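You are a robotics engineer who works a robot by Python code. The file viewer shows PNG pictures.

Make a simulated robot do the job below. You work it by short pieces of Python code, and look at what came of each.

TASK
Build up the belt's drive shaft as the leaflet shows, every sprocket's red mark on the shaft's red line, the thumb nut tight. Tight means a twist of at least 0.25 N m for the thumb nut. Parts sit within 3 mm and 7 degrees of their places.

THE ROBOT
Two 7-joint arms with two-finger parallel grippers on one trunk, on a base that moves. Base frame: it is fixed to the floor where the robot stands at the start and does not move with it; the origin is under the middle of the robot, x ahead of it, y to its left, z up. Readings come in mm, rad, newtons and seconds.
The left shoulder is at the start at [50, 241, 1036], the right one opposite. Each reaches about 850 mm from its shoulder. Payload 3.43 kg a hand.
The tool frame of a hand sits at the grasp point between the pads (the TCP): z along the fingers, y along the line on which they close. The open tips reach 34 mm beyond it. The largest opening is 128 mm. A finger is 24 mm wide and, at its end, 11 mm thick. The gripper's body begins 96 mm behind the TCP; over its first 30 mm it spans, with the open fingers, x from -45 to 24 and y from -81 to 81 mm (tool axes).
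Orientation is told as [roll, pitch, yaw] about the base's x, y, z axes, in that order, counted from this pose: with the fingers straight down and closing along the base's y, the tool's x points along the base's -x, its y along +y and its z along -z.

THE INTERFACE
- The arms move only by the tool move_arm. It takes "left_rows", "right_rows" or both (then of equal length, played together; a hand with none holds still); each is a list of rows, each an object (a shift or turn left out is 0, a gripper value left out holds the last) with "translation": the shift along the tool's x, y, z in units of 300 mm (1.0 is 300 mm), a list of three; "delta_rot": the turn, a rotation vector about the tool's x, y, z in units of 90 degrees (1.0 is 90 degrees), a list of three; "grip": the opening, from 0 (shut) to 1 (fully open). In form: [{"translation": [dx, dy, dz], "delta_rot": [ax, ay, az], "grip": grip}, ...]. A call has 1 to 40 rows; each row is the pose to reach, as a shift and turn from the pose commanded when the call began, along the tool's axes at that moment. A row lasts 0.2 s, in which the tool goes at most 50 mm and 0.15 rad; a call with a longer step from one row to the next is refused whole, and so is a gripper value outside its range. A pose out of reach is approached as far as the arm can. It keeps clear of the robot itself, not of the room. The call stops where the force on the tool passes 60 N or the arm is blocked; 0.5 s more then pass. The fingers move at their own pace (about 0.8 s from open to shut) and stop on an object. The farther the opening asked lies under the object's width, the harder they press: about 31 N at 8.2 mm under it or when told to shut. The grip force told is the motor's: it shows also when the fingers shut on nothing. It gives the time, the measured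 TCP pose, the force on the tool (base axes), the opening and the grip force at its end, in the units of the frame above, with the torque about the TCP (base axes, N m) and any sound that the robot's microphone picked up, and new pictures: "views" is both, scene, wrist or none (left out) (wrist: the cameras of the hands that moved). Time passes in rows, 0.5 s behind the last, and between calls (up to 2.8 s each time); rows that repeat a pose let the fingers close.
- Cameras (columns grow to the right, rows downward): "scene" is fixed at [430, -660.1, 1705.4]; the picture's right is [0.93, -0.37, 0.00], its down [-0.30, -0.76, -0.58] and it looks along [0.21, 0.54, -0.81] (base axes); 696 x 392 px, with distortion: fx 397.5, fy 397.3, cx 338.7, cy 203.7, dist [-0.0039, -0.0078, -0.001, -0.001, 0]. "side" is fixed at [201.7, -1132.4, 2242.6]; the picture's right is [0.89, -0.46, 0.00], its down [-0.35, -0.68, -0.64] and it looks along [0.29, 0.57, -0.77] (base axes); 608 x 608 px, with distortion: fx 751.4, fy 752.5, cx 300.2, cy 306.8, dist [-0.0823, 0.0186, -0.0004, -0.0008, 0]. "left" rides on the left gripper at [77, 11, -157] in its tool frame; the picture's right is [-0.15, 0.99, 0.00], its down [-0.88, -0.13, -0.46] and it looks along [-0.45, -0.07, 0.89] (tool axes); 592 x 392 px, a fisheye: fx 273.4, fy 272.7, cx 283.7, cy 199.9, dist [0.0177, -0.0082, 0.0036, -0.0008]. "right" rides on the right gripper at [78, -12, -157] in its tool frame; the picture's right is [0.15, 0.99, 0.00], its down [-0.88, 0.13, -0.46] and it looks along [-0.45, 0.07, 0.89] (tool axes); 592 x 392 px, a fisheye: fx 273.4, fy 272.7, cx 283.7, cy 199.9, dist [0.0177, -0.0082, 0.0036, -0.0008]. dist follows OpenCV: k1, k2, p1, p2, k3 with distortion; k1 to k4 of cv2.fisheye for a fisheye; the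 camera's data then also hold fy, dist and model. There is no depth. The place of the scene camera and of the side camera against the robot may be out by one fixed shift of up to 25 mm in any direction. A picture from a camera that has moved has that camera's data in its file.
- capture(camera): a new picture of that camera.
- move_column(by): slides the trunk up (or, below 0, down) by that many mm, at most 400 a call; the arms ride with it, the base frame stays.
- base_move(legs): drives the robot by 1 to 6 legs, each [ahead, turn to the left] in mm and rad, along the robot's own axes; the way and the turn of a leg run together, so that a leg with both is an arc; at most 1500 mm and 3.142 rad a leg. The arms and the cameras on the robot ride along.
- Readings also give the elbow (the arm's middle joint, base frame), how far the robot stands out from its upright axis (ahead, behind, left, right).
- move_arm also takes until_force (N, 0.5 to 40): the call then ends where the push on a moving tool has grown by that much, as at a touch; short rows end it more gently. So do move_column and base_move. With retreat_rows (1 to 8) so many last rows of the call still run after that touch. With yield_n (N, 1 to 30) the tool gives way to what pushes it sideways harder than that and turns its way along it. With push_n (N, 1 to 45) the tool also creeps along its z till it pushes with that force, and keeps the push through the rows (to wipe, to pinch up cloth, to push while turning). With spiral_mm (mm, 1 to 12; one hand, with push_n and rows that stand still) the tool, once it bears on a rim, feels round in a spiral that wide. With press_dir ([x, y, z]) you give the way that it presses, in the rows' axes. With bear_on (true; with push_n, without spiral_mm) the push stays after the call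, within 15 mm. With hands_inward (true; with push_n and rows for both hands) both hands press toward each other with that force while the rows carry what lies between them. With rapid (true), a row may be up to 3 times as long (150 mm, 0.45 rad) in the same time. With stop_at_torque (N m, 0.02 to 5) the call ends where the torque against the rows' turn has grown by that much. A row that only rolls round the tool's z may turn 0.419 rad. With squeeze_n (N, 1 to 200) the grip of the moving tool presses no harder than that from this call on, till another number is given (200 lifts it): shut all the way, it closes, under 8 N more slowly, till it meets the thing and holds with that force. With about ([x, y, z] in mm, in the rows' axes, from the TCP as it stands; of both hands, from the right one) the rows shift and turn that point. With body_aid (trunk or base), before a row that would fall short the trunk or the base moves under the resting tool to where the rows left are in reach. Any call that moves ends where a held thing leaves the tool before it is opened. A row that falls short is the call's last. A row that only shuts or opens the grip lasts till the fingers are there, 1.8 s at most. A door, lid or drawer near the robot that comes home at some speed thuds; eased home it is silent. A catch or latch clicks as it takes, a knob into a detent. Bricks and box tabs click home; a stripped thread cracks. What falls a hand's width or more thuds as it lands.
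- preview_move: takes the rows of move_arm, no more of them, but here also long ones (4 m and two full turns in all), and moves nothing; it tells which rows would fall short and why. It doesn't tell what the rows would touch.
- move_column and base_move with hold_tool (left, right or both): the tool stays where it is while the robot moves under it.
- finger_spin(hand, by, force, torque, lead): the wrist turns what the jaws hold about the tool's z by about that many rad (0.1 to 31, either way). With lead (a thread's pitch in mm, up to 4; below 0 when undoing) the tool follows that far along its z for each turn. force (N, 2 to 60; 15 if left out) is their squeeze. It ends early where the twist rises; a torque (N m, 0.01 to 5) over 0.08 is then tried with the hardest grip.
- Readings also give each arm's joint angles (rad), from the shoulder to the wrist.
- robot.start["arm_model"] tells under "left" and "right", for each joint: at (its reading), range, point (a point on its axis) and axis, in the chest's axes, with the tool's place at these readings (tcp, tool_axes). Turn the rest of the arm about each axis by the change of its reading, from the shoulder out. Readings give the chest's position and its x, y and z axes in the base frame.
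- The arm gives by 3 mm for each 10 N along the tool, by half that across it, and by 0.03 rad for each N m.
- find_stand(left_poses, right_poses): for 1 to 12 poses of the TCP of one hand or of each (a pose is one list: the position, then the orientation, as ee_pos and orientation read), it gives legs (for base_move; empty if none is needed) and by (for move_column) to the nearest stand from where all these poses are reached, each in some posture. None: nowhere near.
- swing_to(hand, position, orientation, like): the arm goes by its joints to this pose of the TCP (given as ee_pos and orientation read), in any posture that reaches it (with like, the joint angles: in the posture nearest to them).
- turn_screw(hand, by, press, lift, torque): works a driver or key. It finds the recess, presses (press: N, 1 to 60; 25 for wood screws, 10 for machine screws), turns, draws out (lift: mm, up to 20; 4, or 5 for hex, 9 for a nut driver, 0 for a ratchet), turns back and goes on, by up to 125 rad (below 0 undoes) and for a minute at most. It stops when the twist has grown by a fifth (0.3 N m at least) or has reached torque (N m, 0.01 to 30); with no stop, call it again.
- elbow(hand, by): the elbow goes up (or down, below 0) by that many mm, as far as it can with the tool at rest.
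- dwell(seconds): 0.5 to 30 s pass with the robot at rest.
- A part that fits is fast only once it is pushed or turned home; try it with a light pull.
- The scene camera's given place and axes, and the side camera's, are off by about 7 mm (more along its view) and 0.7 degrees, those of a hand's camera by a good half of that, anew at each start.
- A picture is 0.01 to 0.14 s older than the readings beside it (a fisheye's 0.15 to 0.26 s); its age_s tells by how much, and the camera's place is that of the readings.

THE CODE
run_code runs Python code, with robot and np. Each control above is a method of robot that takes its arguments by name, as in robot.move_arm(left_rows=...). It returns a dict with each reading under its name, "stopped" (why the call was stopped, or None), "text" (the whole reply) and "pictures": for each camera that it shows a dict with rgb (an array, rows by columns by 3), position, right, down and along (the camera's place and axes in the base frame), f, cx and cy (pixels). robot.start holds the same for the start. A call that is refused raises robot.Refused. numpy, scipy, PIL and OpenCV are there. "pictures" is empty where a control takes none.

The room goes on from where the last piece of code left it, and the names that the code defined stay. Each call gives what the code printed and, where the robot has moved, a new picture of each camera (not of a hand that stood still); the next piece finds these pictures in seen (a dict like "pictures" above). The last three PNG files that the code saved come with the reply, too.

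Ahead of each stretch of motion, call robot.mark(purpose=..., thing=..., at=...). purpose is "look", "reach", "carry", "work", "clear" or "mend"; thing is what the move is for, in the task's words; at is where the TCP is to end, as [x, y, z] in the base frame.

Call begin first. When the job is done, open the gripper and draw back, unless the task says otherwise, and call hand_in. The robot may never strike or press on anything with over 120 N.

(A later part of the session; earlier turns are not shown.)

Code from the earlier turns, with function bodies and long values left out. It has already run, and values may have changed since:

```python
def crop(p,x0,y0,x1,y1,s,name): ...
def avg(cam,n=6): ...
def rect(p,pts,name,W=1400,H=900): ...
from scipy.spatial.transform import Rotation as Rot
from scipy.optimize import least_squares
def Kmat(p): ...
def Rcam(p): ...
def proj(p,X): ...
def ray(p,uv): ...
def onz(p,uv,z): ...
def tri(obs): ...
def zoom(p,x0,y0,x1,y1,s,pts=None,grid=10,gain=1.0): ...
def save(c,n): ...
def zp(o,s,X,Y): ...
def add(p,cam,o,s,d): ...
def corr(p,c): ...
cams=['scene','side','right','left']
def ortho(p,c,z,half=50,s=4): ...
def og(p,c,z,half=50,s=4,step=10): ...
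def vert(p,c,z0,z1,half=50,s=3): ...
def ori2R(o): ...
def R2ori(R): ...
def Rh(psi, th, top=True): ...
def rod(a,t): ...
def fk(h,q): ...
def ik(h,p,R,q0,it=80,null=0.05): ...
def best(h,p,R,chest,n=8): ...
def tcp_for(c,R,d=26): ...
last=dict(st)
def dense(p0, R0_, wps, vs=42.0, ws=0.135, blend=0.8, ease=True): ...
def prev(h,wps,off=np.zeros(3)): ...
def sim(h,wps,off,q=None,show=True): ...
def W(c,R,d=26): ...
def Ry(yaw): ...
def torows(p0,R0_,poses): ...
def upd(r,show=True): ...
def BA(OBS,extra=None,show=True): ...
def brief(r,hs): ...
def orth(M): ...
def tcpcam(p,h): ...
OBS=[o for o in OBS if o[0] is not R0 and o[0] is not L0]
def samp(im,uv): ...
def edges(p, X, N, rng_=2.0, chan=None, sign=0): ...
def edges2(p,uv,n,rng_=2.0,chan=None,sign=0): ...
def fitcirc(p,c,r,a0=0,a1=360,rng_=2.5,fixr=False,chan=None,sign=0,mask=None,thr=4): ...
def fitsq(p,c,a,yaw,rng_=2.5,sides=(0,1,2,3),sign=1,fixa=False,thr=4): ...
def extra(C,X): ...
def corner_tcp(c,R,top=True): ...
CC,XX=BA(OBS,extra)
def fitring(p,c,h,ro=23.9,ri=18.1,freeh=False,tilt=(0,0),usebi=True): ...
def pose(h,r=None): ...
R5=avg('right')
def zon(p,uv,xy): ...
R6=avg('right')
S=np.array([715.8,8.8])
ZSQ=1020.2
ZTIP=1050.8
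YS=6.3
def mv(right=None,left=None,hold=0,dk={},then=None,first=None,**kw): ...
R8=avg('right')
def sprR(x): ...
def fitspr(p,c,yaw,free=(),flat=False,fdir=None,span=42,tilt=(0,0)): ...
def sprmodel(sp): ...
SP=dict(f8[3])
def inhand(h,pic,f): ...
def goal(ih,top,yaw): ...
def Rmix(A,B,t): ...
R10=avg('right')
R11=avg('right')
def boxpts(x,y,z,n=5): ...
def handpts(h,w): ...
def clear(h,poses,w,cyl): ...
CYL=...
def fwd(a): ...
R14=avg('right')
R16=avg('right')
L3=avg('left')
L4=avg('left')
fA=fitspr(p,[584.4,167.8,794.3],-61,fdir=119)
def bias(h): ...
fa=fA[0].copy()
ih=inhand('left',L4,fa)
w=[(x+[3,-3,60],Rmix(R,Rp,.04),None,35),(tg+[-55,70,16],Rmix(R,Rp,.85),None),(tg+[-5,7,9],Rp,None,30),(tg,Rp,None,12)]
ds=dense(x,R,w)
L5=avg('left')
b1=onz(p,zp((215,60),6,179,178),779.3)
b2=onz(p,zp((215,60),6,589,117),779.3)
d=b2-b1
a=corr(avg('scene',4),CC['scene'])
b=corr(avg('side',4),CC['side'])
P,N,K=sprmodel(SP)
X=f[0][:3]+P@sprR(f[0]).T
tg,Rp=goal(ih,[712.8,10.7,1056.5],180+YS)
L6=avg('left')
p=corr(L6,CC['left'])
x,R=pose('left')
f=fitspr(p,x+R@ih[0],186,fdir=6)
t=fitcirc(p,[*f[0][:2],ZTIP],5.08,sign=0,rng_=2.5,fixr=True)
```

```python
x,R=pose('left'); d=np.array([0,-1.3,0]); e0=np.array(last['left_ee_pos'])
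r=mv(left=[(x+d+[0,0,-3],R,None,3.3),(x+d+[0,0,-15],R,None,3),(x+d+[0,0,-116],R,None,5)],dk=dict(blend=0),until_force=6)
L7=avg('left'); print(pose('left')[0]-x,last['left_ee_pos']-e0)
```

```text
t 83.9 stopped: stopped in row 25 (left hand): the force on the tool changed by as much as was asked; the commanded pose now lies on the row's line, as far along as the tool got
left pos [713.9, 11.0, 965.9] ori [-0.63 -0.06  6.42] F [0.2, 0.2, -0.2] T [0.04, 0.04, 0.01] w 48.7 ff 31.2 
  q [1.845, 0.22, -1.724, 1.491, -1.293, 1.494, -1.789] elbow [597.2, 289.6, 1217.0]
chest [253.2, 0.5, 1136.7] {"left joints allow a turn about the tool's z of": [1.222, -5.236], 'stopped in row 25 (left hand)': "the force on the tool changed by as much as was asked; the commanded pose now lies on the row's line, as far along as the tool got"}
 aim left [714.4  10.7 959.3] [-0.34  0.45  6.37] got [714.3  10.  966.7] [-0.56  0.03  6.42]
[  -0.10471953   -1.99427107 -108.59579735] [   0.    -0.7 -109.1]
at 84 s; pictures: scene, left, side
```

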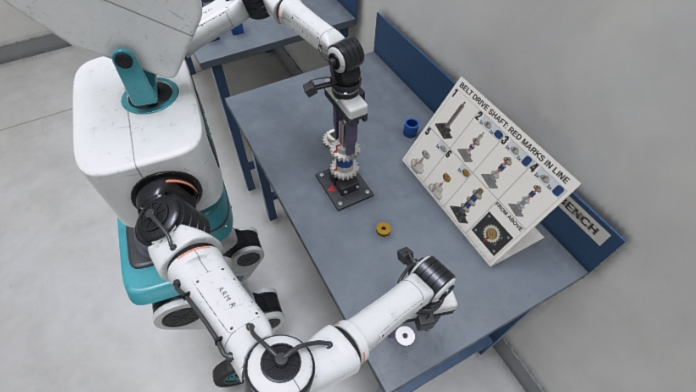

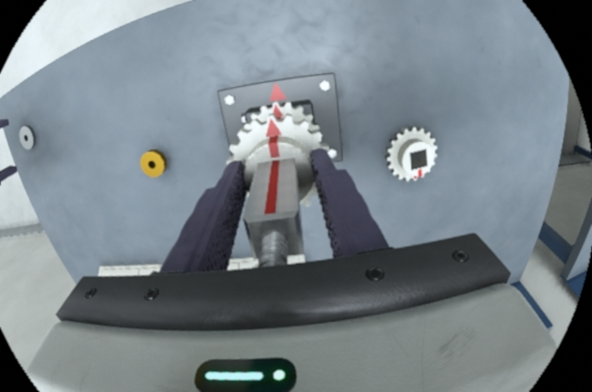

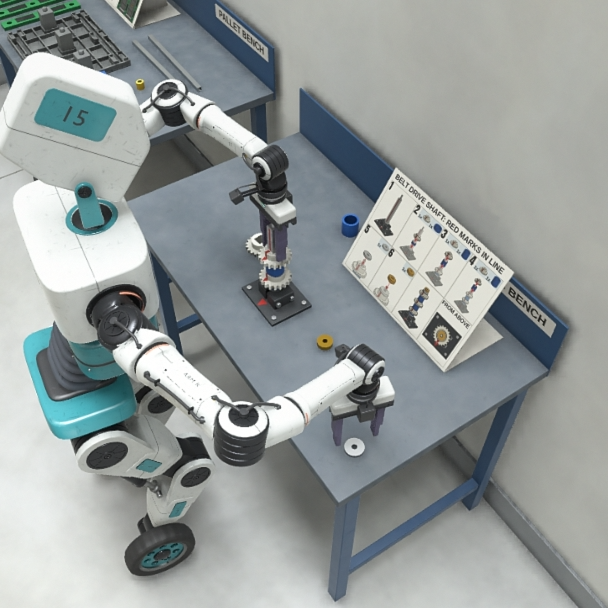

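```python
CYL['stack']=(*S,26,763,948); CYL['disc']=(*S,41,763,929); CYL.pop('A')
x,R=pose('left'); Rl=Rh(-12,36,False)
gl=corner_tcp(np.array([1003,135.5,773])+8*fwd(-12),Rl,False)
w=[(x+55*fwd(6)+[0,0,35],R,74,20),((870,105,985),Rmix(R,Rl,.55),74),(gl-30*fwd(-12)+[0,0,45],Rl,74)]
clear('left',dense(x,R,w+[(gl,Rl,74,15)]),74,CYL)
Rl3=Rh(-30,36,False)
print(prev('left',w+[(gl,Rl),(gl+[-20,0,70],Rl),((*S,1100),Rl3),((*S,980),Rl3)])['text']); sim('left',w+[(gl,Rl)],np.zeros(3))
```

```text
table [169, 174, 183, 193, 198, 197, 191, 182, 163, 134, 103, 74, 52, 38, 26, 16, 10, 10]
shaft [12, 16, 19, 25, 35, 49, 62, 70, 82, 87, 102, 113, 121, 125, 127, 129, 130, 130]
stack [9, 9, 11, 19, 32, 52, 82, 110, 127, 119, 120, 120, 125, 131, 134, 133, 133, 133]
disc [4, 8, 17, 27, 36, 48, 73, 102, 120, 119, 114, 115, 115, 118, 123, 125, 125, 125]
l2 [293, 289, 281, 272, 257, 230, 200, 173, 142, 107, 69, 36, 17, 12, 12, 12, 12, 12]
leaf [258, 255, 247, 237, 223, 198, 167, 137, 105, 73, 44, 35, 39, 36, 35, 35, 35, 35]
every row is in reach
[ 769.   16. 1002.] 0 [ 1.87  0.14 -1.71  1.2  -1.26  1.58 -1.99] [ 600.  266. 1225.]
[870. 105. 985.] 0 [ 1.83  0.39 -1.75  1.31 -1.57  1.3  -2.27] [ 589.  340. 1207.]
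[971. 142. 853.] 0 [ 1.51  0.38 -1.8   1.07 -1.89  0.79 -2.47] [ 597.  340. 1115.]
[1001.  136.  808.] 0 [ 1.4   0.22 -1.76  0.73 -1.79  0.71 -2.67] [ 605.  291. 1080.]
at 84 s; pictures: scene, side
```

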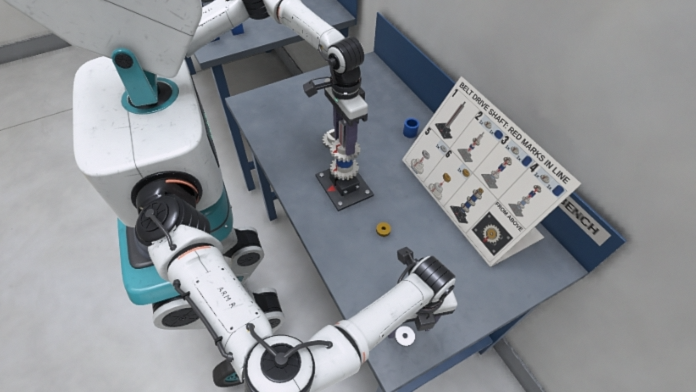

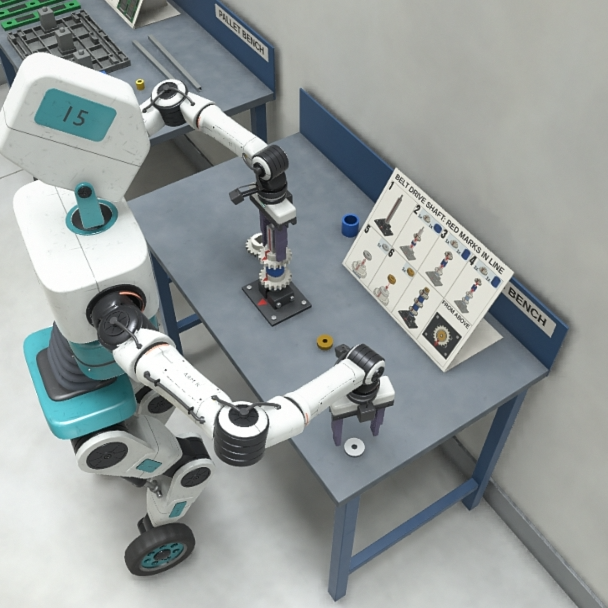

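```python
Rl=Rh(-8,36,False); gl=corner_tcp(np.array([1003,135.5,773])+8*fwd(-8),Rl,False)
w=[(x+55*fwd(6)+[0,0,35],R,74,20),((870,110,985),Rmix(R,Rl,.55),74),(gl-32*fwd(-8)+[0,0,45],Rl,74)]
robot.mark(purpose='clear',thing='second sprocket',at=w[0][0].round().tolist())
r=mv(left=[],first={'left':74})
robot.mark(purpose='reach',thing='second long spacer',at=gl.round().tolist())
r=mv(left=w,hold=1)
L8=avg('left'); p=corr(L8,CC['left']); SC3=avg('scene',3); SD3=avg('side',3)
o=fitcirc(p,[1003,135.5,808.5],18,sign=1,rng_=5); print(o[:3])
f=fitring(p,o[0],44.5,freeh=True,usebi=False); print(f[0].round(2),f[1])
save(zoom(L8,215,100,345,240,7,f[2]),'a.png')
```

```text
t 84.6 stopped: None
left pos [713.9, 11.0, 965.8] ori [-0.57 -0.06  6.42] F [0.3, 0.7, -0.2] T [-0.03, 0.0, 0.0] w 73.8 ff 0.1 
  q [1.847, 0.22, -1.726, 1.491, -1.293, 1.494, -1.789] elbow [597.2, 289.6, 1217.0]
chest [253.2, 0.5, 1136.8] {'left_mean force': [-0.03, -0.01, 0.07], 'right_mean force': [0.25, 0.09, 0.13], "left joints allow a turn about the tool's z of": [1.222, -5.236]}
 aim left [714.3  10.  966.7] [-0.56  0.03  6.42] got [714.3  10.  966.7] [-0.55  0.04  6.42]
t 87.8 stopped: None
left pos [968.0, 140.8, 851.0] ori [ -0.23 -36.04  -7.51] F [-0.2, 1.2, -0.7] T [0.0, 0.01, -0.02] w 73.8 ff 0.0 
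  q [1.559, 0.36, -1.892, 1.087, -1.888, 0.785, -2.32] elbow [601.8, 330.1, 1125.0]
chest [253.0, -0.4, 1136.8] {"left joints allow a turn about the tool's z of": [0.698, -5.934]}
 aim left [969.1 140.3 852.6] [  0. -36.  -8.] got [966.7 140.1 852.2] [ -0.28 -35.96  -7.67]
(array([995.1816986 , 136.43269175, 808.5       ]), np.float64(17.427003750884584), np.float64(0.07923333113671838))
[1000.05  135.39  804.96   -0.     -0.     45.12] 0.15057290516551064
at 88 s; pictures: scene, left, side, a.png
```

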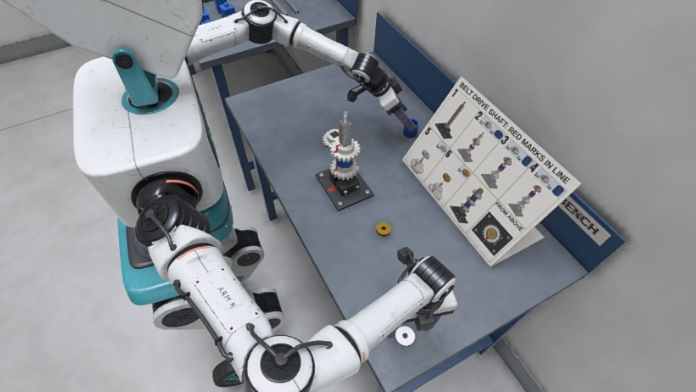

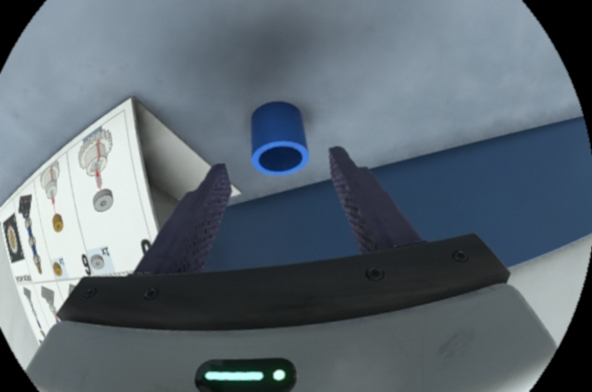

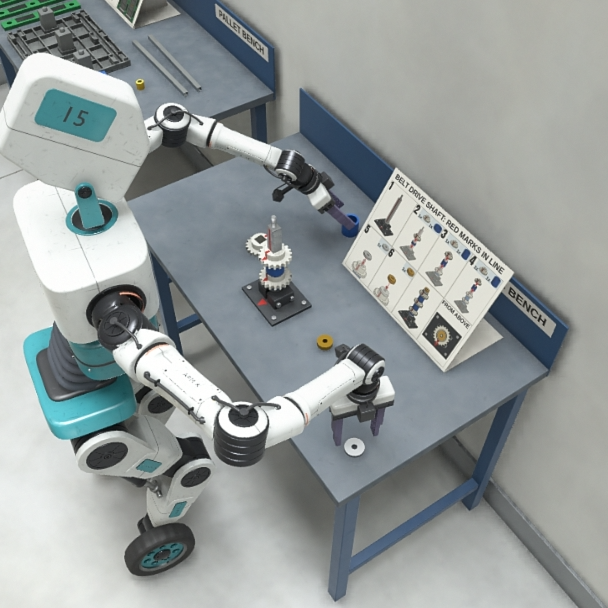

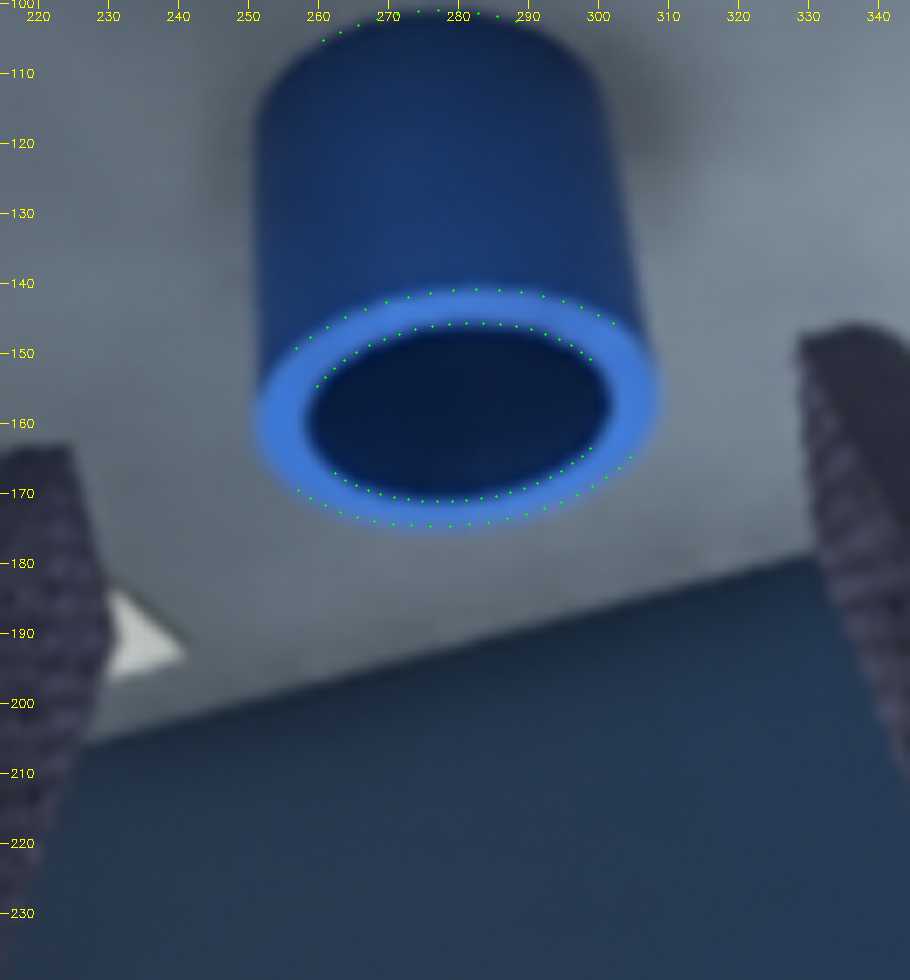

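```python
def addX(pic,h,k,X): OBS.append((pic,h,k,proj(corr(pic,CC[h]),X)[0]))
addX(L3,'left','A',[584.44,167.74,794.47]); addX(L4,'left','A',[583.26,167.8,795.13])
add(L5,'left',(215,60),6,dict(FR=(179,178),FL=(589,117))); addX(L5,'left','B',[754.63,194.5,794.3])
addX(L6,'left','tip',[713.25,9.57,1050.8]); addX(L8,'left','l2',[1000.05,135.39,804.96])
for pic in (L3,L4,L6,L7):
    q=fitspr(corr(pic,CC['left']),[756.5,193,794.3],15,flat=True); print(q[0].round(2),round(q[1],2)); addX(pic,'left','B',q[0][:3])
def blob(pic,uv,r=7):
    x,y=int(uv[0]),int(uv[1]); g=pic['rgb'][y-r:y+r+1,x-r:x+r+1].astype(float).mean(2); w=np.clip(g-(g.max()+np.percentile(g,20))/2,0,None); w=np.minimum(w,w.max()*.4)
    Y,X=np.mgrid[y-r:y+r+1,x-r:x+r+1]; return np.array([(X*w).sum(),(Y*w).sum()])/w.sum()
for pic,d in ((L6,dict(FR=(241,93),FL=(314,82))),(L7,dict(FR=(229,100),FL=(325,86)))):
    for k,uv in d.items(): OBS.append((pic,'left',k,blob(pic,uv,6)))
OBS.append((L3,'left','FL',blob(L3,(231,10),9)))
addX(R5,'right','tip',[715.45,8.37,1052.2]); addX(R6,'right','tip',[716.18,8.97,1050]); addX(R8,'right','C',[784.68,-402.18,794.3])
addX(R10,'right','tip',[714.56,11.28,1050.8]); add(R10,'right',(220,130),6,dict(FR=(522,799))); addX(R11,'right','tip',[715.12,8.98,1050.8]); addX(R14,'right','tip',[715.36,10.25,1050.8])
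add(R14,'right',(235,145),9,dict(BR=(677,903))); OBS.append((R16,'right','w',zp((215,90),7,496,492)))
import inspect
CCold={k:v.copy() for k,v in CC.items()}
def BA(OBS,extra=None,show=True,sp=1.0,sr=.002):
    names=sorted({o[2] for o in OBS}); pics=[]
    for p,c,k,uv in OBS:
        for e in pics:
            if e[0] is p: e[2].append(names.index(k)); e[3].append(uv); break
        else: pics.append([p,c,[names.index(k)],[uv]])
    X0=[XX[n] for n in names]; nX=3*len(names)
    def f(x):
        C={c:x[6*i:6*i+6] for i,c in enumerate(cams)}; XA=x[24:24+nX].reshape(-1,3); X=dict(zip(names,XA)); N=x[24+nX:].reshape(-1,6)
        r=[((proj(corr(p,C[c]+N[i]),XA[ks])-np.array(uv))/0.3).ravel() for i,(p,c,ks,uv) in enumerate(pics)]
        r+=[N[:,:3].ravel()/sp,N[:,3:].ravel()/sr]
        for c in cams:
            s=(12,.008) if c in('scene','side') else (2.5,.004)
            r+= [C[c][:3]/s[0],C[c][3:]/s[1]]
        r.append(np.array([X['FL'][2]-X['FR'][2],X['FL'][2]-X['BR'][2],X['A'][2]-X['B'][2],X['A'][2]-X['C'][2],X['l1'][2]-X['l2'][2]])/0.3)
        r.append((X['tip'][:2]-(X['FL'][:2]+X['BR'][:2])/2)/0.5)
        if extra: r.append(extra(C,X))
        return np.concatenate(r)
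    s=least_squares(f,np.r_[np.zeros(24),np.ravel(X0),np.zeros(6*len(pics))],x_scale='jac',max_nfev=8)
    C={c:s.x[6*i:6*i+6] for i,c in enumerate(cams)}; X=dict(zip(names,s.x[24:24+nX].reshape(-1,3)))
    print('cost',s.cost,len(s.fun)-len(s.x))
    for i,c in enumerate(cams): print(c,C[c][:3].round(1),np.degrees(C[c][3:]).round(2))
    for i,n in enumerate(names): print(n,X[n].round(1))
    return C,X
CCn,XXn=BA(OBS,extra)
```

```text
[758.9  192.32 793.59  -0.     0.    14.12] 0.1
[757.75 192.43 794.73  -0.     0.    14.14] 0.1
[752.34 193.75 797.73   0.     0.    13.97] 0.2
[753.71 192.47 797.59  -0.     0.    14.08] 0.2
cost 39.19864627755032 143
scene [ 1.1  6.3 -1.4] [-0.36  0.25 -0.05]
side [3.5 4.1 7.2] [-0.09 -0.19 -0.32]
right [-0.9 -3.   2.1] [-0.2  -0.04  0.19]
left [2.9 4.4 5.4] [-0.26  0.05  0.19]
A [582.3 169.1 791.4]
B [756.8 193.7 791.4]
BR [766.7 -44.8 775.7]
C [ 784.6 -401.5  791.3]
FL [664.4  64.2 775.7]
FR [677.5 -54.9 775.8]
l1 [863.4 -75.7 806.4]
l2 [1002.1  136.4  806.4]
nut [ 756.5 -177.8  778. ]
sh [ 665.6 -349.5  777.1]
tip [ 715.7    9.7 1048.9]
w [ 681.  -458.9  768. ]
at 88 s; pictures: none, as the robot has not moved
```

```python
gl=corner_tcp(np.array([999.5,135.6,771.5])+8*fwd(-8),Rl,False)
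r=mv(left=[(gl,Rl,74,18)],hold=1,then={'left':0})
L9=avg('left'); p=corr(L9,CC['left'])
save(zoom(L9,215,110,345,250,7,proj(p,[999.5,135.6,806])),'a.png')
```

```text
t 90.2 stopped: None
left pos [997.8, 136.3, 805.3] ori [  0.23 -35.87  -7.96] F [0.6, -0.2, -0.5] T [-0.01, -0.03, -0.04] w 45.5 ff 30.9 
  q [1.429, 0.202, -1.859, 0.745, -1.801, 0.703, -2.524] elbow [604.5, 286.7, 1085.8]
chest [253.0, -0.3, 1136.8] {'left_mean force': [0.24, 0.36, -0.22], 'right_mean force': [0.11, 0.16, 0.12], "left joints allow a turn about the tool's z of": [0.349, -5.76]}
 aim left [997.2 135.9 806.1] [  0. -36.  -8.] got [998.4 136.8 806.8] [  0.36 -35.85  -8.14]
at 90 s; pictures: scene, left, side, a.png
```

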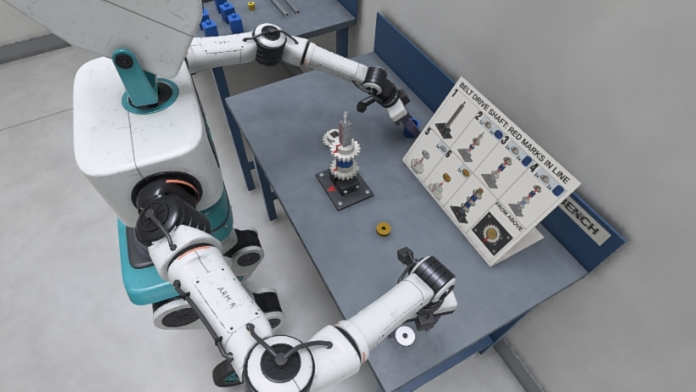

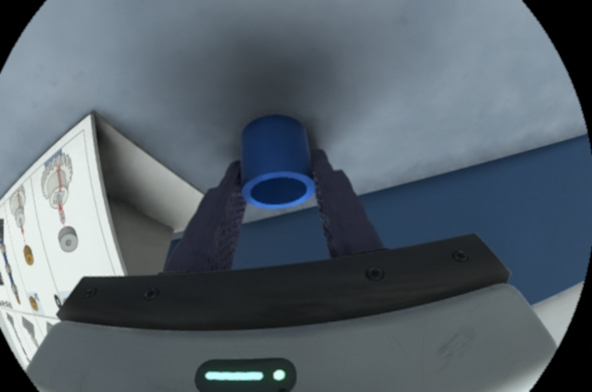

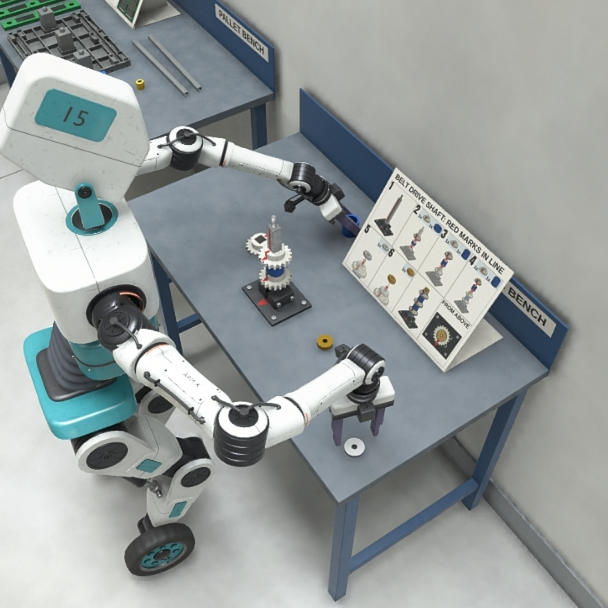

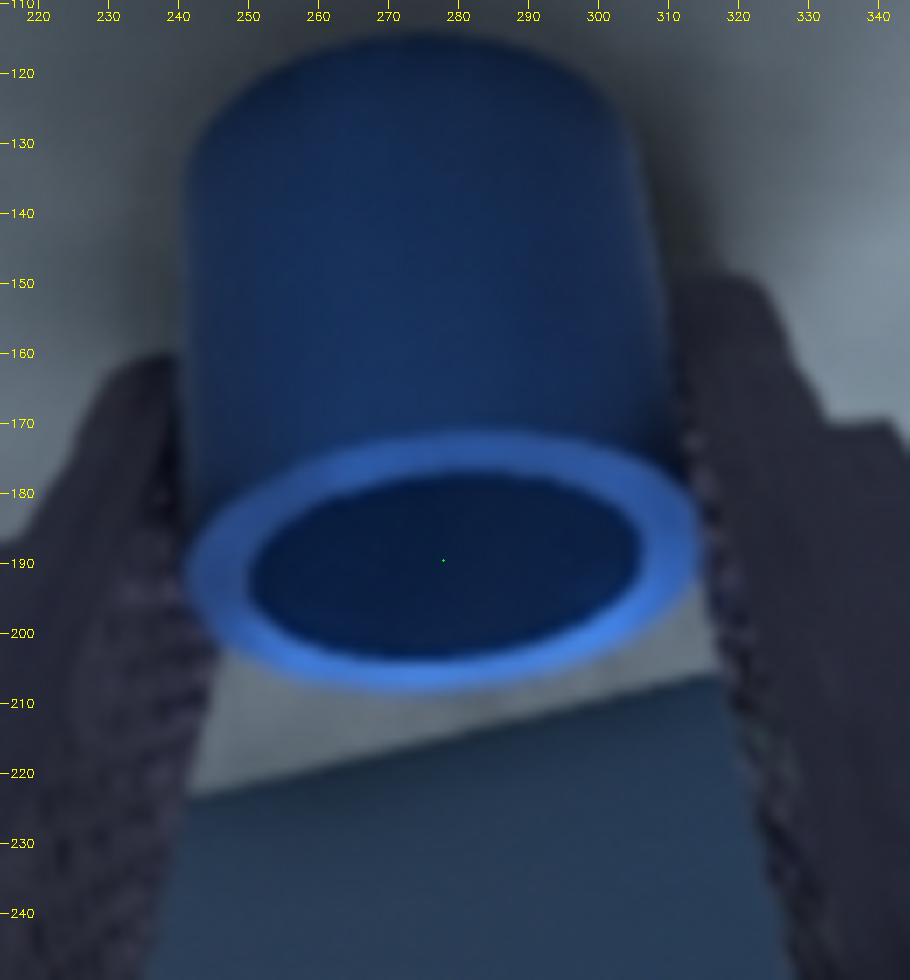

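```python
def fitring2(p,c,h,ro=23.9,ri=18.1,freeh=False):
    x=np.r_[c,0,0,h].astype(float); d=c-p['position']; az=np.degrees(np.arctan2(d[1],d[0]))
    arcs=[(ro,0,np.r_[0:360:6],-1),(ri,0,np.r_[0:360:6],1),(ro,1,np.r_[az+120:az+241:4],0)]
    def model(x):
        Rm=Rot.from_rotvec([x[3],x[4],0]).as_matrix(); out=[]
        for r,b,a,sg in arcs:
            a=np.radians(a); N=np.c_[np.cos(a),np.sin(a),0*a]; out.append((x[:3]+(r*N-[0,0,b*(x[5] if freeh else h)])@Rm.T,N,sg))
        return out
    for it in range(4):
        E=[edges(p,X,N,2.5 if it<2 else 1.3,[0,0,1.],sg) for X,N,sg in model(x)]
        def f(x):
            r=[(((proj(p,X)-e[0])*e[1]).sum(1)*(e[2]>4)) for (X,N,sg),e in zip(model(x),E)]
            if freeh: r.append(x[3:5]*1000)
            return np.concatenate(r)
        s=least_squares(f,x,loss='soft_l1',f_scale=.2,x_scale=[1,1,1,.02,.02,1]); x=s.x
    return x,np.median(abs(s.fun)),np.vstack([proj(p,X) for X,N,sg in model(x)])
f9=fitring2(p,np.array([999.5,135.6,806]),45,freeh=True); print(f9[0].round(2),f9[1]); print(fitring2(corr(L8,CC['left']),np.array([999.5,135.6,805.5]),45,freeh=True)[0].round(2))
x,R=pose('left'); top_t=R.T@(f9[0][:3]-x); HL=f9[0][5]
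Rp=Rot.from_euler('z',-22,degrees=True).as_matrix()@R
tg=np.r_[713.5,10,ZTIP+45+8]-Rp@top_t+bias('left')
w=[(x+[-15,3,60],R,None,35),(tg+[75,60,14],Rmix(R,Rp,.9),None),(tg+[8,5,9],Rp,None,30),(tg,Rp,None,12)]
ds=dense(x,R,w); clear('left',ds,45,{k:CYL[k] for k in('shaft','disc')}); print([(int(np.linalg.norm((q[0]+q[1]@top_t)[:2]-S)),int((q[0]+q[1]@top_t)[2]-45)) for q in ds]); print(prev('left',w+[(tg-[0,0,115],Rp)])['text'])
```

```text
[1000.76  135.45  806.98    0.     -0.     45.83] 0.150756066344627
[999.9  135.45 805.11  -0.    -0.    45.07]
table [11, 26, 54, 87, 119, 151, 182, 214, 246, 278, 305, 317, 317, 315, 310, 307, 306]
shaft [117, 116, 112, 109, 100, 78, 67, 57, 63, 70, 62, 44, 30, 27, 22, 19, 19]
leaf [39, 48, 46, 48, 49, 75, 109, 144, 174, 206, 237, 261, 279, 295, 304, 306, 307]
[(311, 764), (308, 779), (300, 807), (282, 840), (258, 872), (232, 904), (206, 935), (180, 967), (154, 999), (128, 1031), (102, 1058), (75, 1070), (46, 1070), (20, 1068), (5, 1063), (2, 1060), (2, 1059)]
every row is in reach
at 90 s; pictures: scene, side
```

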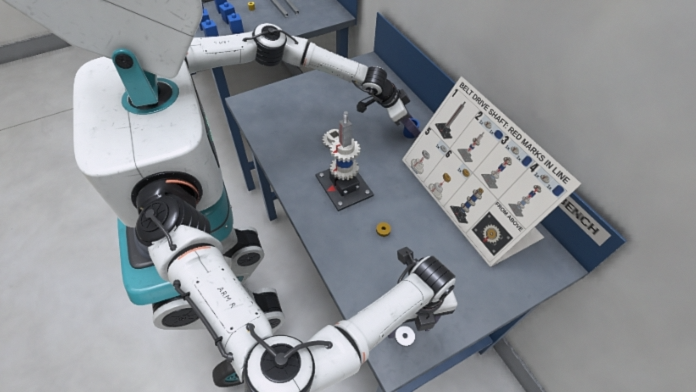

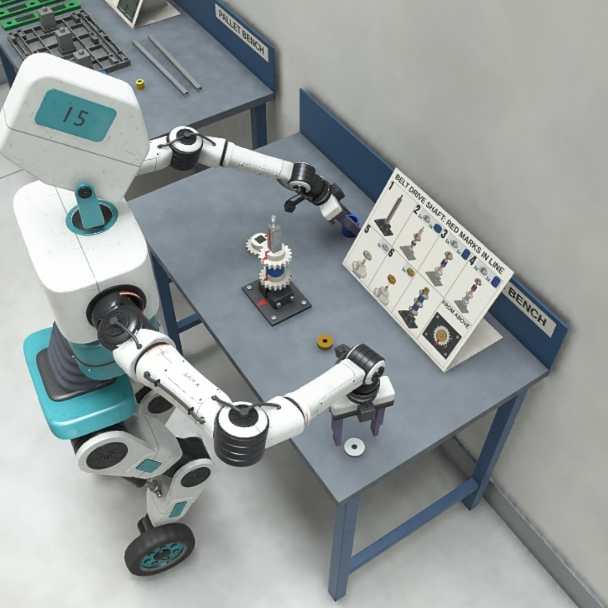

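```python
robot.mark(purpose='carry',thing='second long spacer',at=(tg-[0,0,111]).round().tolist())
r=mv(left=w,hold=1)
L10=avg('left'); p=corr(L10,CC['left']); x,R=pose('left')
f=fitring2(p,x+R@top_t,45.4); print(f[0].round(2),np.degrees(f[0][3:5]),f[1],(x+R@top_t).round(2))
def sqpts(c,a,yaw): return np.array([np.array(c)+a*np.sqrt(2)*fwd(yaw+45+90*k) for k in range(4)])
save(zoom(L10,215,10,345,220,5,np.vstack([f[2],proj(p,sqpts([713.5,10,ZSQ],10.85,YS))])),'a.png')
a=corr(avg('scene',4),CC['scene']); b=corr(avg('side',4),CC['side'])
X=np.array([np.r_[S,f[0][2]]+24*fwd(t) for t in range(0,360,10)]+[np.r_[S,f[0][2]-45]+24*fwd(t) for t in range(160,340,10)])
save(np.hstack([zoom(a,320,70,380,140,12,proj(a,X)),zoom(b,245,180,305,250,12,proj(b,X))]),'b.png')
```

```text
t 93.9 stopped: None
left pos [712.1, 13.2, 1103.3] ori [  0.23 -35.75 -30.08] F [0.3, 0.0, -0.8] T [0.0, 0.02, 0.03] w 45.3 ff 31.1 
  q [2.124, 0.518, -1.634, 1.986, -1.573, 1.222, -2.117] elbow [540.2, 375.8, 1283.1]
chest [251.3, 0.2, 1137.6] {"left joints allow a turn about the tool's z of": [0.873, -5.061]}
 aim left [ 712.2   12.4 1104.5] [  0.36 -35.85 -30.14] got [ 712.9   12.6 1103.6] [  0.39 -35.81 -30.23]
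[ 714.58   10.35 1103.65    0.01    0.     45.4 ] [0.4274293  0.18911333] 0.1040167439375099 [ 714.57   10.42 1103.78]
at 94 s; pictures: scene, left, side, a.png, b.png
```

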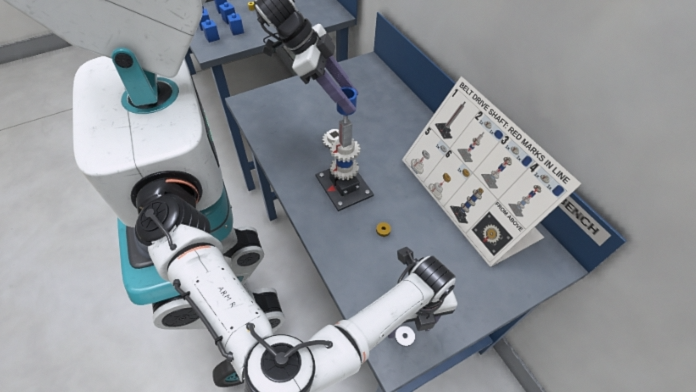

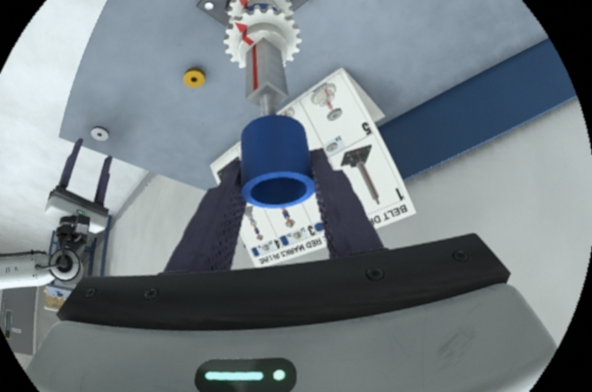

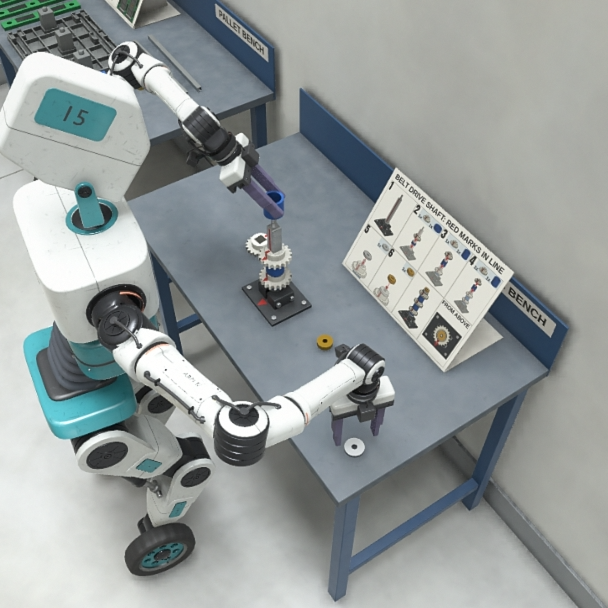

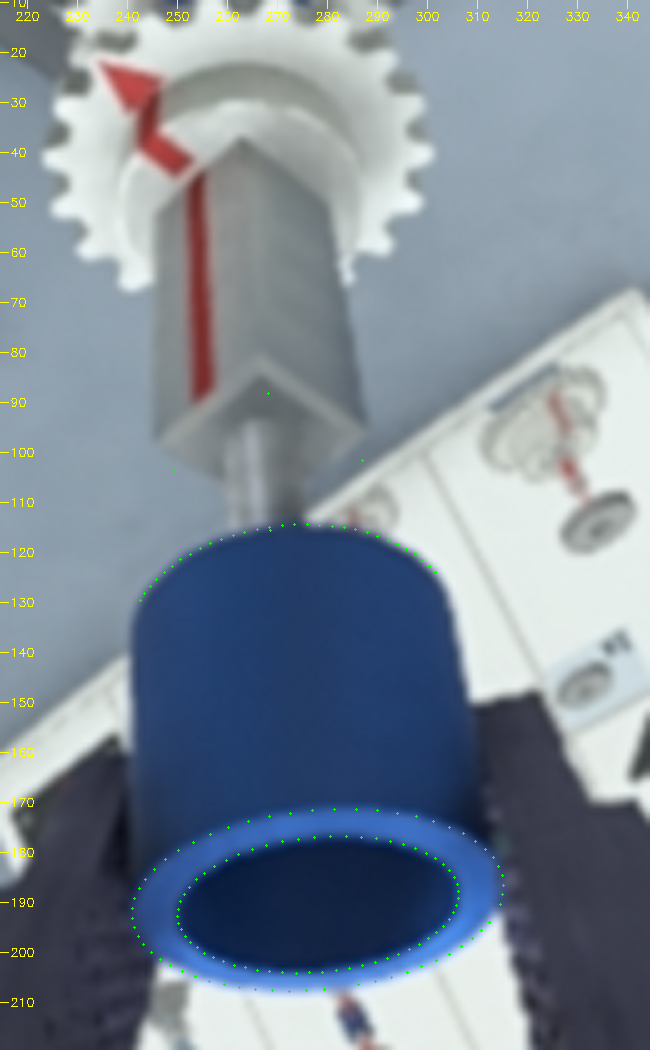

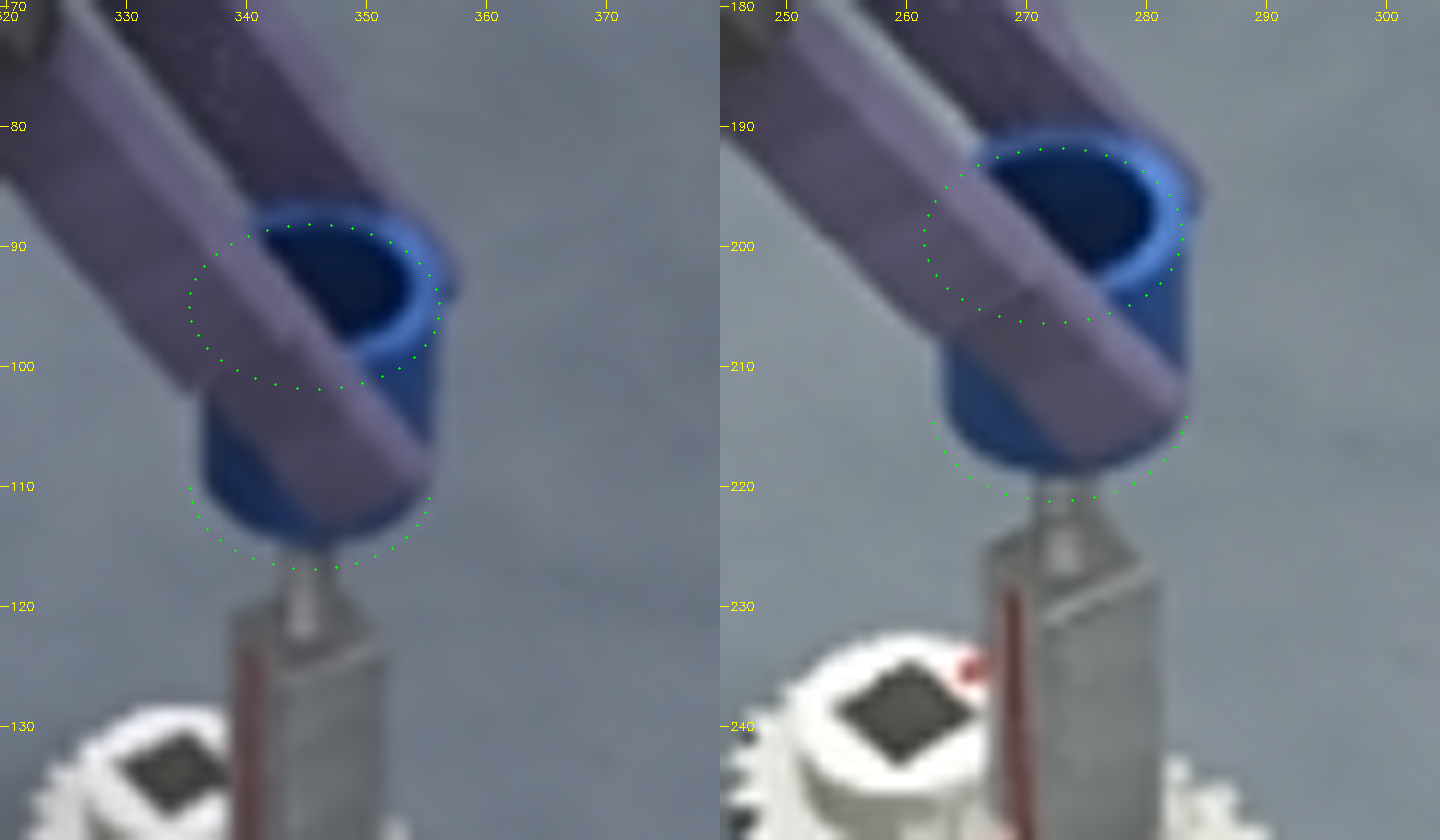

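```python
ua=fitcirc(a,onz(a,zp((320,70),12,322,287),1106),18.1,np.r_[-80:100:8],sign=1,fixr=True,rng_=1.5); ub=fitcirc(b,onz(b,zp((245,180),12,342,213),1106),18.1,np.r_[-80:100:8],sign=1,fixr=True,rng_=1.5)
print(ua[:3],ub[:3]); ua=proj(a,ua[0])[0]; ub=proj(b,ub[0])[0]
ta=zp((265,100),7,566,88); tb=zp((180,205),6,561,68)
ea=ta-proj(a,[*S,ZTIP])[0]; eb=tb-proj(b,[*S,ZTIP])[0]; print(ea,eb)
q=fitsq(p,onz(p,zp((215,10),5,262.5,442),1017),10.85,YS,sides=(1,2),sign=1,fixa=True,rng_=1.5); print(q[:4])
uq=proj(p,q[0])[0]; print(uq,zp((215,10),5,262.5,442))
def ff(d): return np.r_[proj(p,np.r_[S,ZSQ]-d)[0]-uq,proj(a,f[0][:3]+d)[0]+ea*.5-ua,proj(b,f[0][:3]+d)[0]+eb*.5-ub]
s=least_squares(ff,np.zeros(3)); print(s.x,s.fun,'offset',S-s.x[:2]-f[0][:2])
save(zoom(L10,235,65,305,125,14,np.vstack([q[4],proj(p,sqpts(np.r_[S,ZSQ]-s.x,10.85,YS))])),'a.png')
```

```text
(array([ 717.47368507,   11.55698186, 1106.        ]), 18.1, np.float64(0.14903279470058095)) (array([ 718.10594563,   11.51180551, 1106.        ]), 18.1, np.float64(0.12088416038211491))
[ 0.11879046 -0.39151993] [ 0.18315388 -0.51529181]
(array([ 711.97695939,   10.11452283, 1017.        ]), 10.85, np.float64(6.2876582583368394), np.float64(0.061036533169739116))
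[267.01596369  98.82919252] [267.1  98. ]
[ 2.84718428 -0.78610455  4.14622644] [ 0.1901279   0.21852348  0.38559104 -0.29213924  0.17473326 -0.24285012] offset [-1.62994604 -0.76303134]
at 94 s; pictures: a.png
```

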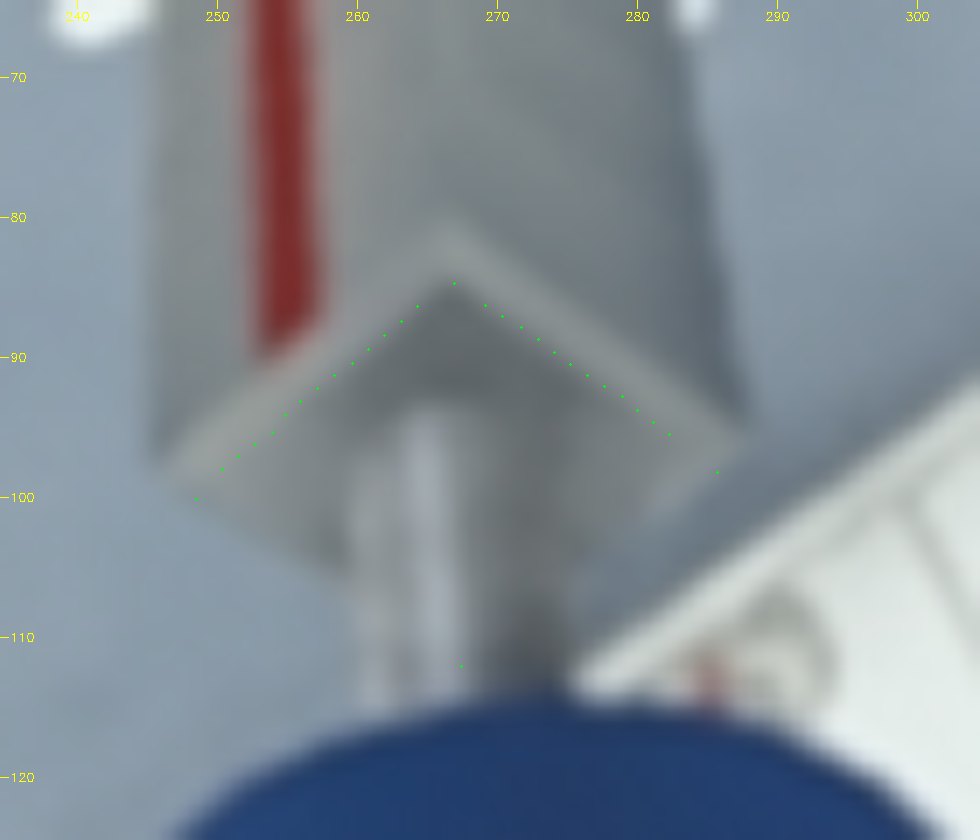

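```python
x,R=pose('left'); d=np.array([-1.5,-0.9,0]); e0=np.array(last['left_ee_pos'])
r=mv(left=[(x+d+[0,0,-9.8],R,None,5),(x+d+[0,0,-121],R,None,5)],dk=dict(blend=0),until_force=6)
L11=avg('left'); print(pose('left')[0]-x,last['left_ee_pos']-e0)
```

```text
t 99.5 stopped: stopped in row 24 (left hand): the force on the tool changed by as much as was asked; the commanded pose now lies on the row's line, as far along as the tool got
left pos [711.6, 11.3, 987.5] ori [  0.23 -36.1  -30.02] F [0.1, 0.2, 1.0] T [-0.03, 0.03, -0.03] w 45.3 ff 31.0 
  q [1.944, 0.508, -1.801, 2.121, -1.916, 1.094, -1.906] elbow [567.7, 374.7, 1233.8]
chest [252.7, -0.2, 1136.1] {"left joints allow a turn about the tool's z of": [1.222, -5.585], 'stopped in row 24 (left hand)': "the force on the tool changed by as much as was asked; the commanded pose now lies on the row's line, as far along as the tool got"}
 aim left [711.4  11.7 982.6] [  0.39 -35.81 -30.23] got [710.7  11.2 988.3] [  0.26 -36.08 -30.1 ]
[  -2.16084201   -1.40049663 -115.24918151] [  -0.5   -1.9 -115.8]
at 99 s; pictures: scene, left, side
```

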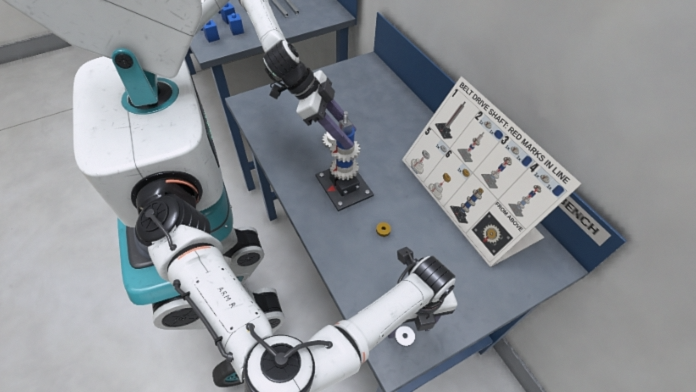

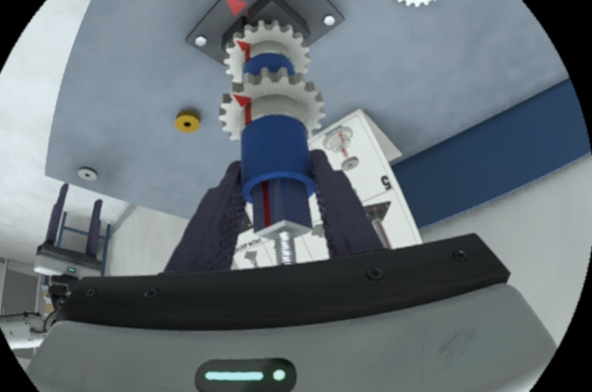

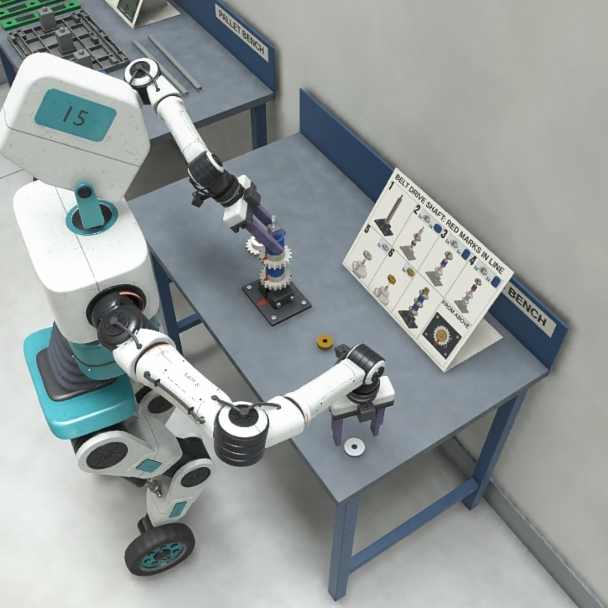

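```python
CYL['stack']=(*S,26,763,993); CYL.pop('l2')
x,R=pose('left'); RB=Ry(14.1)
w=[(x-70*fwd(-30)+[0,0,20],R,76,24),((715,165,960),Rmix(R,RB,.65),76),((757.7,192.4,855),RB,76,30)]
clear('left',dense(x,R,w+[((757.7,192.4,812),RB,76)]),76,CYL); tx=prev('left',w+[((757.7,192.4,812),RB),((757.7,192.4,900),RB),((735,100,1100),Ry(150)),((*S,1110),Ry(186.3)),((*S,1035),Ry(186.3))])['text']; print(tx)
```

```text
table [191, 193, 199, 205, 203, 194, 183, 172, 160, 142, 117, 92, 64, 35, 18, 15]
shaft [20, 20, 21, 29, 30, 26, 28, 47, 54, 65, 71, 75, 82, 88, 89, 89]
stack [11, 11, 12, 20, 21, 17, 19, 38, 57, 72, 65, 66, 73, 79, 80, 80]
disc [25, 28, 34, 43, 46, 39, 30, 31, 48, 63, 65, 74, 66, 64, 65, 65]
B [188, 188, 191, 193, 187, 171, 154, 141, 128, 110, 86, 60, 32, 3, -3, -3]
every row is in reach
at 99 s; pictures: scene, side
```

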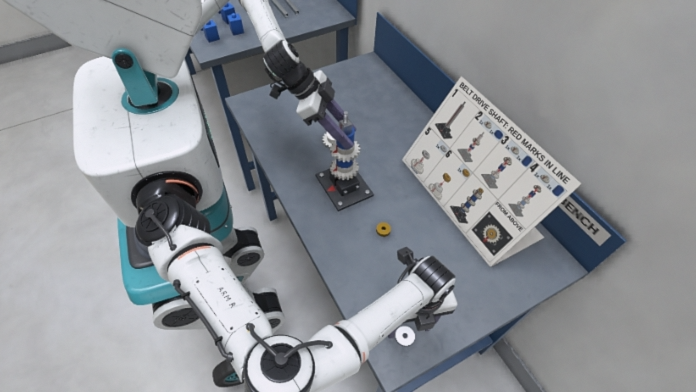

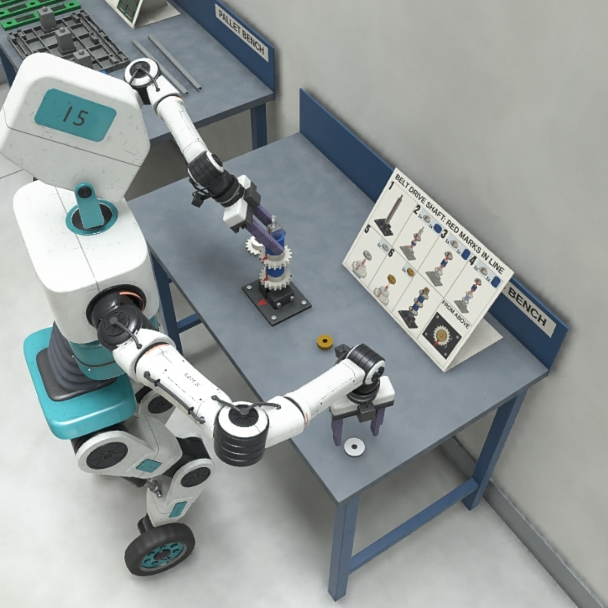

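```python
w[1]=((705,165,965),)+w[1][1:]
robot.mark(purpose='clear',thing='second long spacer',at=w[0][0].round().tolist())
r=mv(left=[],first={'left':76})
robot.mark(purpose='reach',thing='third sprocket',at=[758,192,812])
r=mv(left=w,hold=1)
L12=avg('left'); p=corr(L12,CC['left']); f=fitspr(p,[757.7,192.4,794.3],14); print(f[0].round(2),f[1])
```

```text
t 100.2 stopped: None
left pos [711.5, 11.3, 987.4] ori [  0.23 -36.1  -30.02] F [0.1, -0.4, -0.3] T [0.03, -0.04, 0.02] w 76.4 ff 0.0 
  q [1.943, 0.508, -1.801, 2.122, -1.916, 1.094, -1.906] elbow [567.7, 374.7, 1233.8]
chest [252.7, -0.3, 1136.2] {'left_mean force': [0.24, 0.04, 0.46], 'right_mean force': [-0.32, 0.03, -0.16], "left joints allow a turn about the tool's z of": [1.222, -5.585]}
 aim left [710.7  11.2 988.3] [  0.26 -36.08 -30.1 ] got [710.6  11.1 988.3] [  0.24 -36.08 -30.09]
t 103.6 stopped: None
left pos [757.8, 194.5, 854.8] ori [ 0.17  0.17 13.75] F [-0.1, -0.2, -0.1] T [-0.03, 0.02, 0.0] w 76.4 ff 0.1 
  q [1.724, 0.625, -1.937, 1.562, -1.436, 1.304, -2.007] elbow [560.1, 406.7, 1171.3]
chest [251.8, -0.5, 1135.6] {"left joints allow a turn about the tool's z of": [0.873, -5.061]}
 aim left [757.7 192.4 855. ] [ 0.   0.  14.1] got [758.6 193.8 855.2] [ 0.17  0.2  13.71]
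[755.51 193.18 795.03   0.22   0.19  14.22] 0.10630038040140213
at 104 s; pictures: scene, left, side
```

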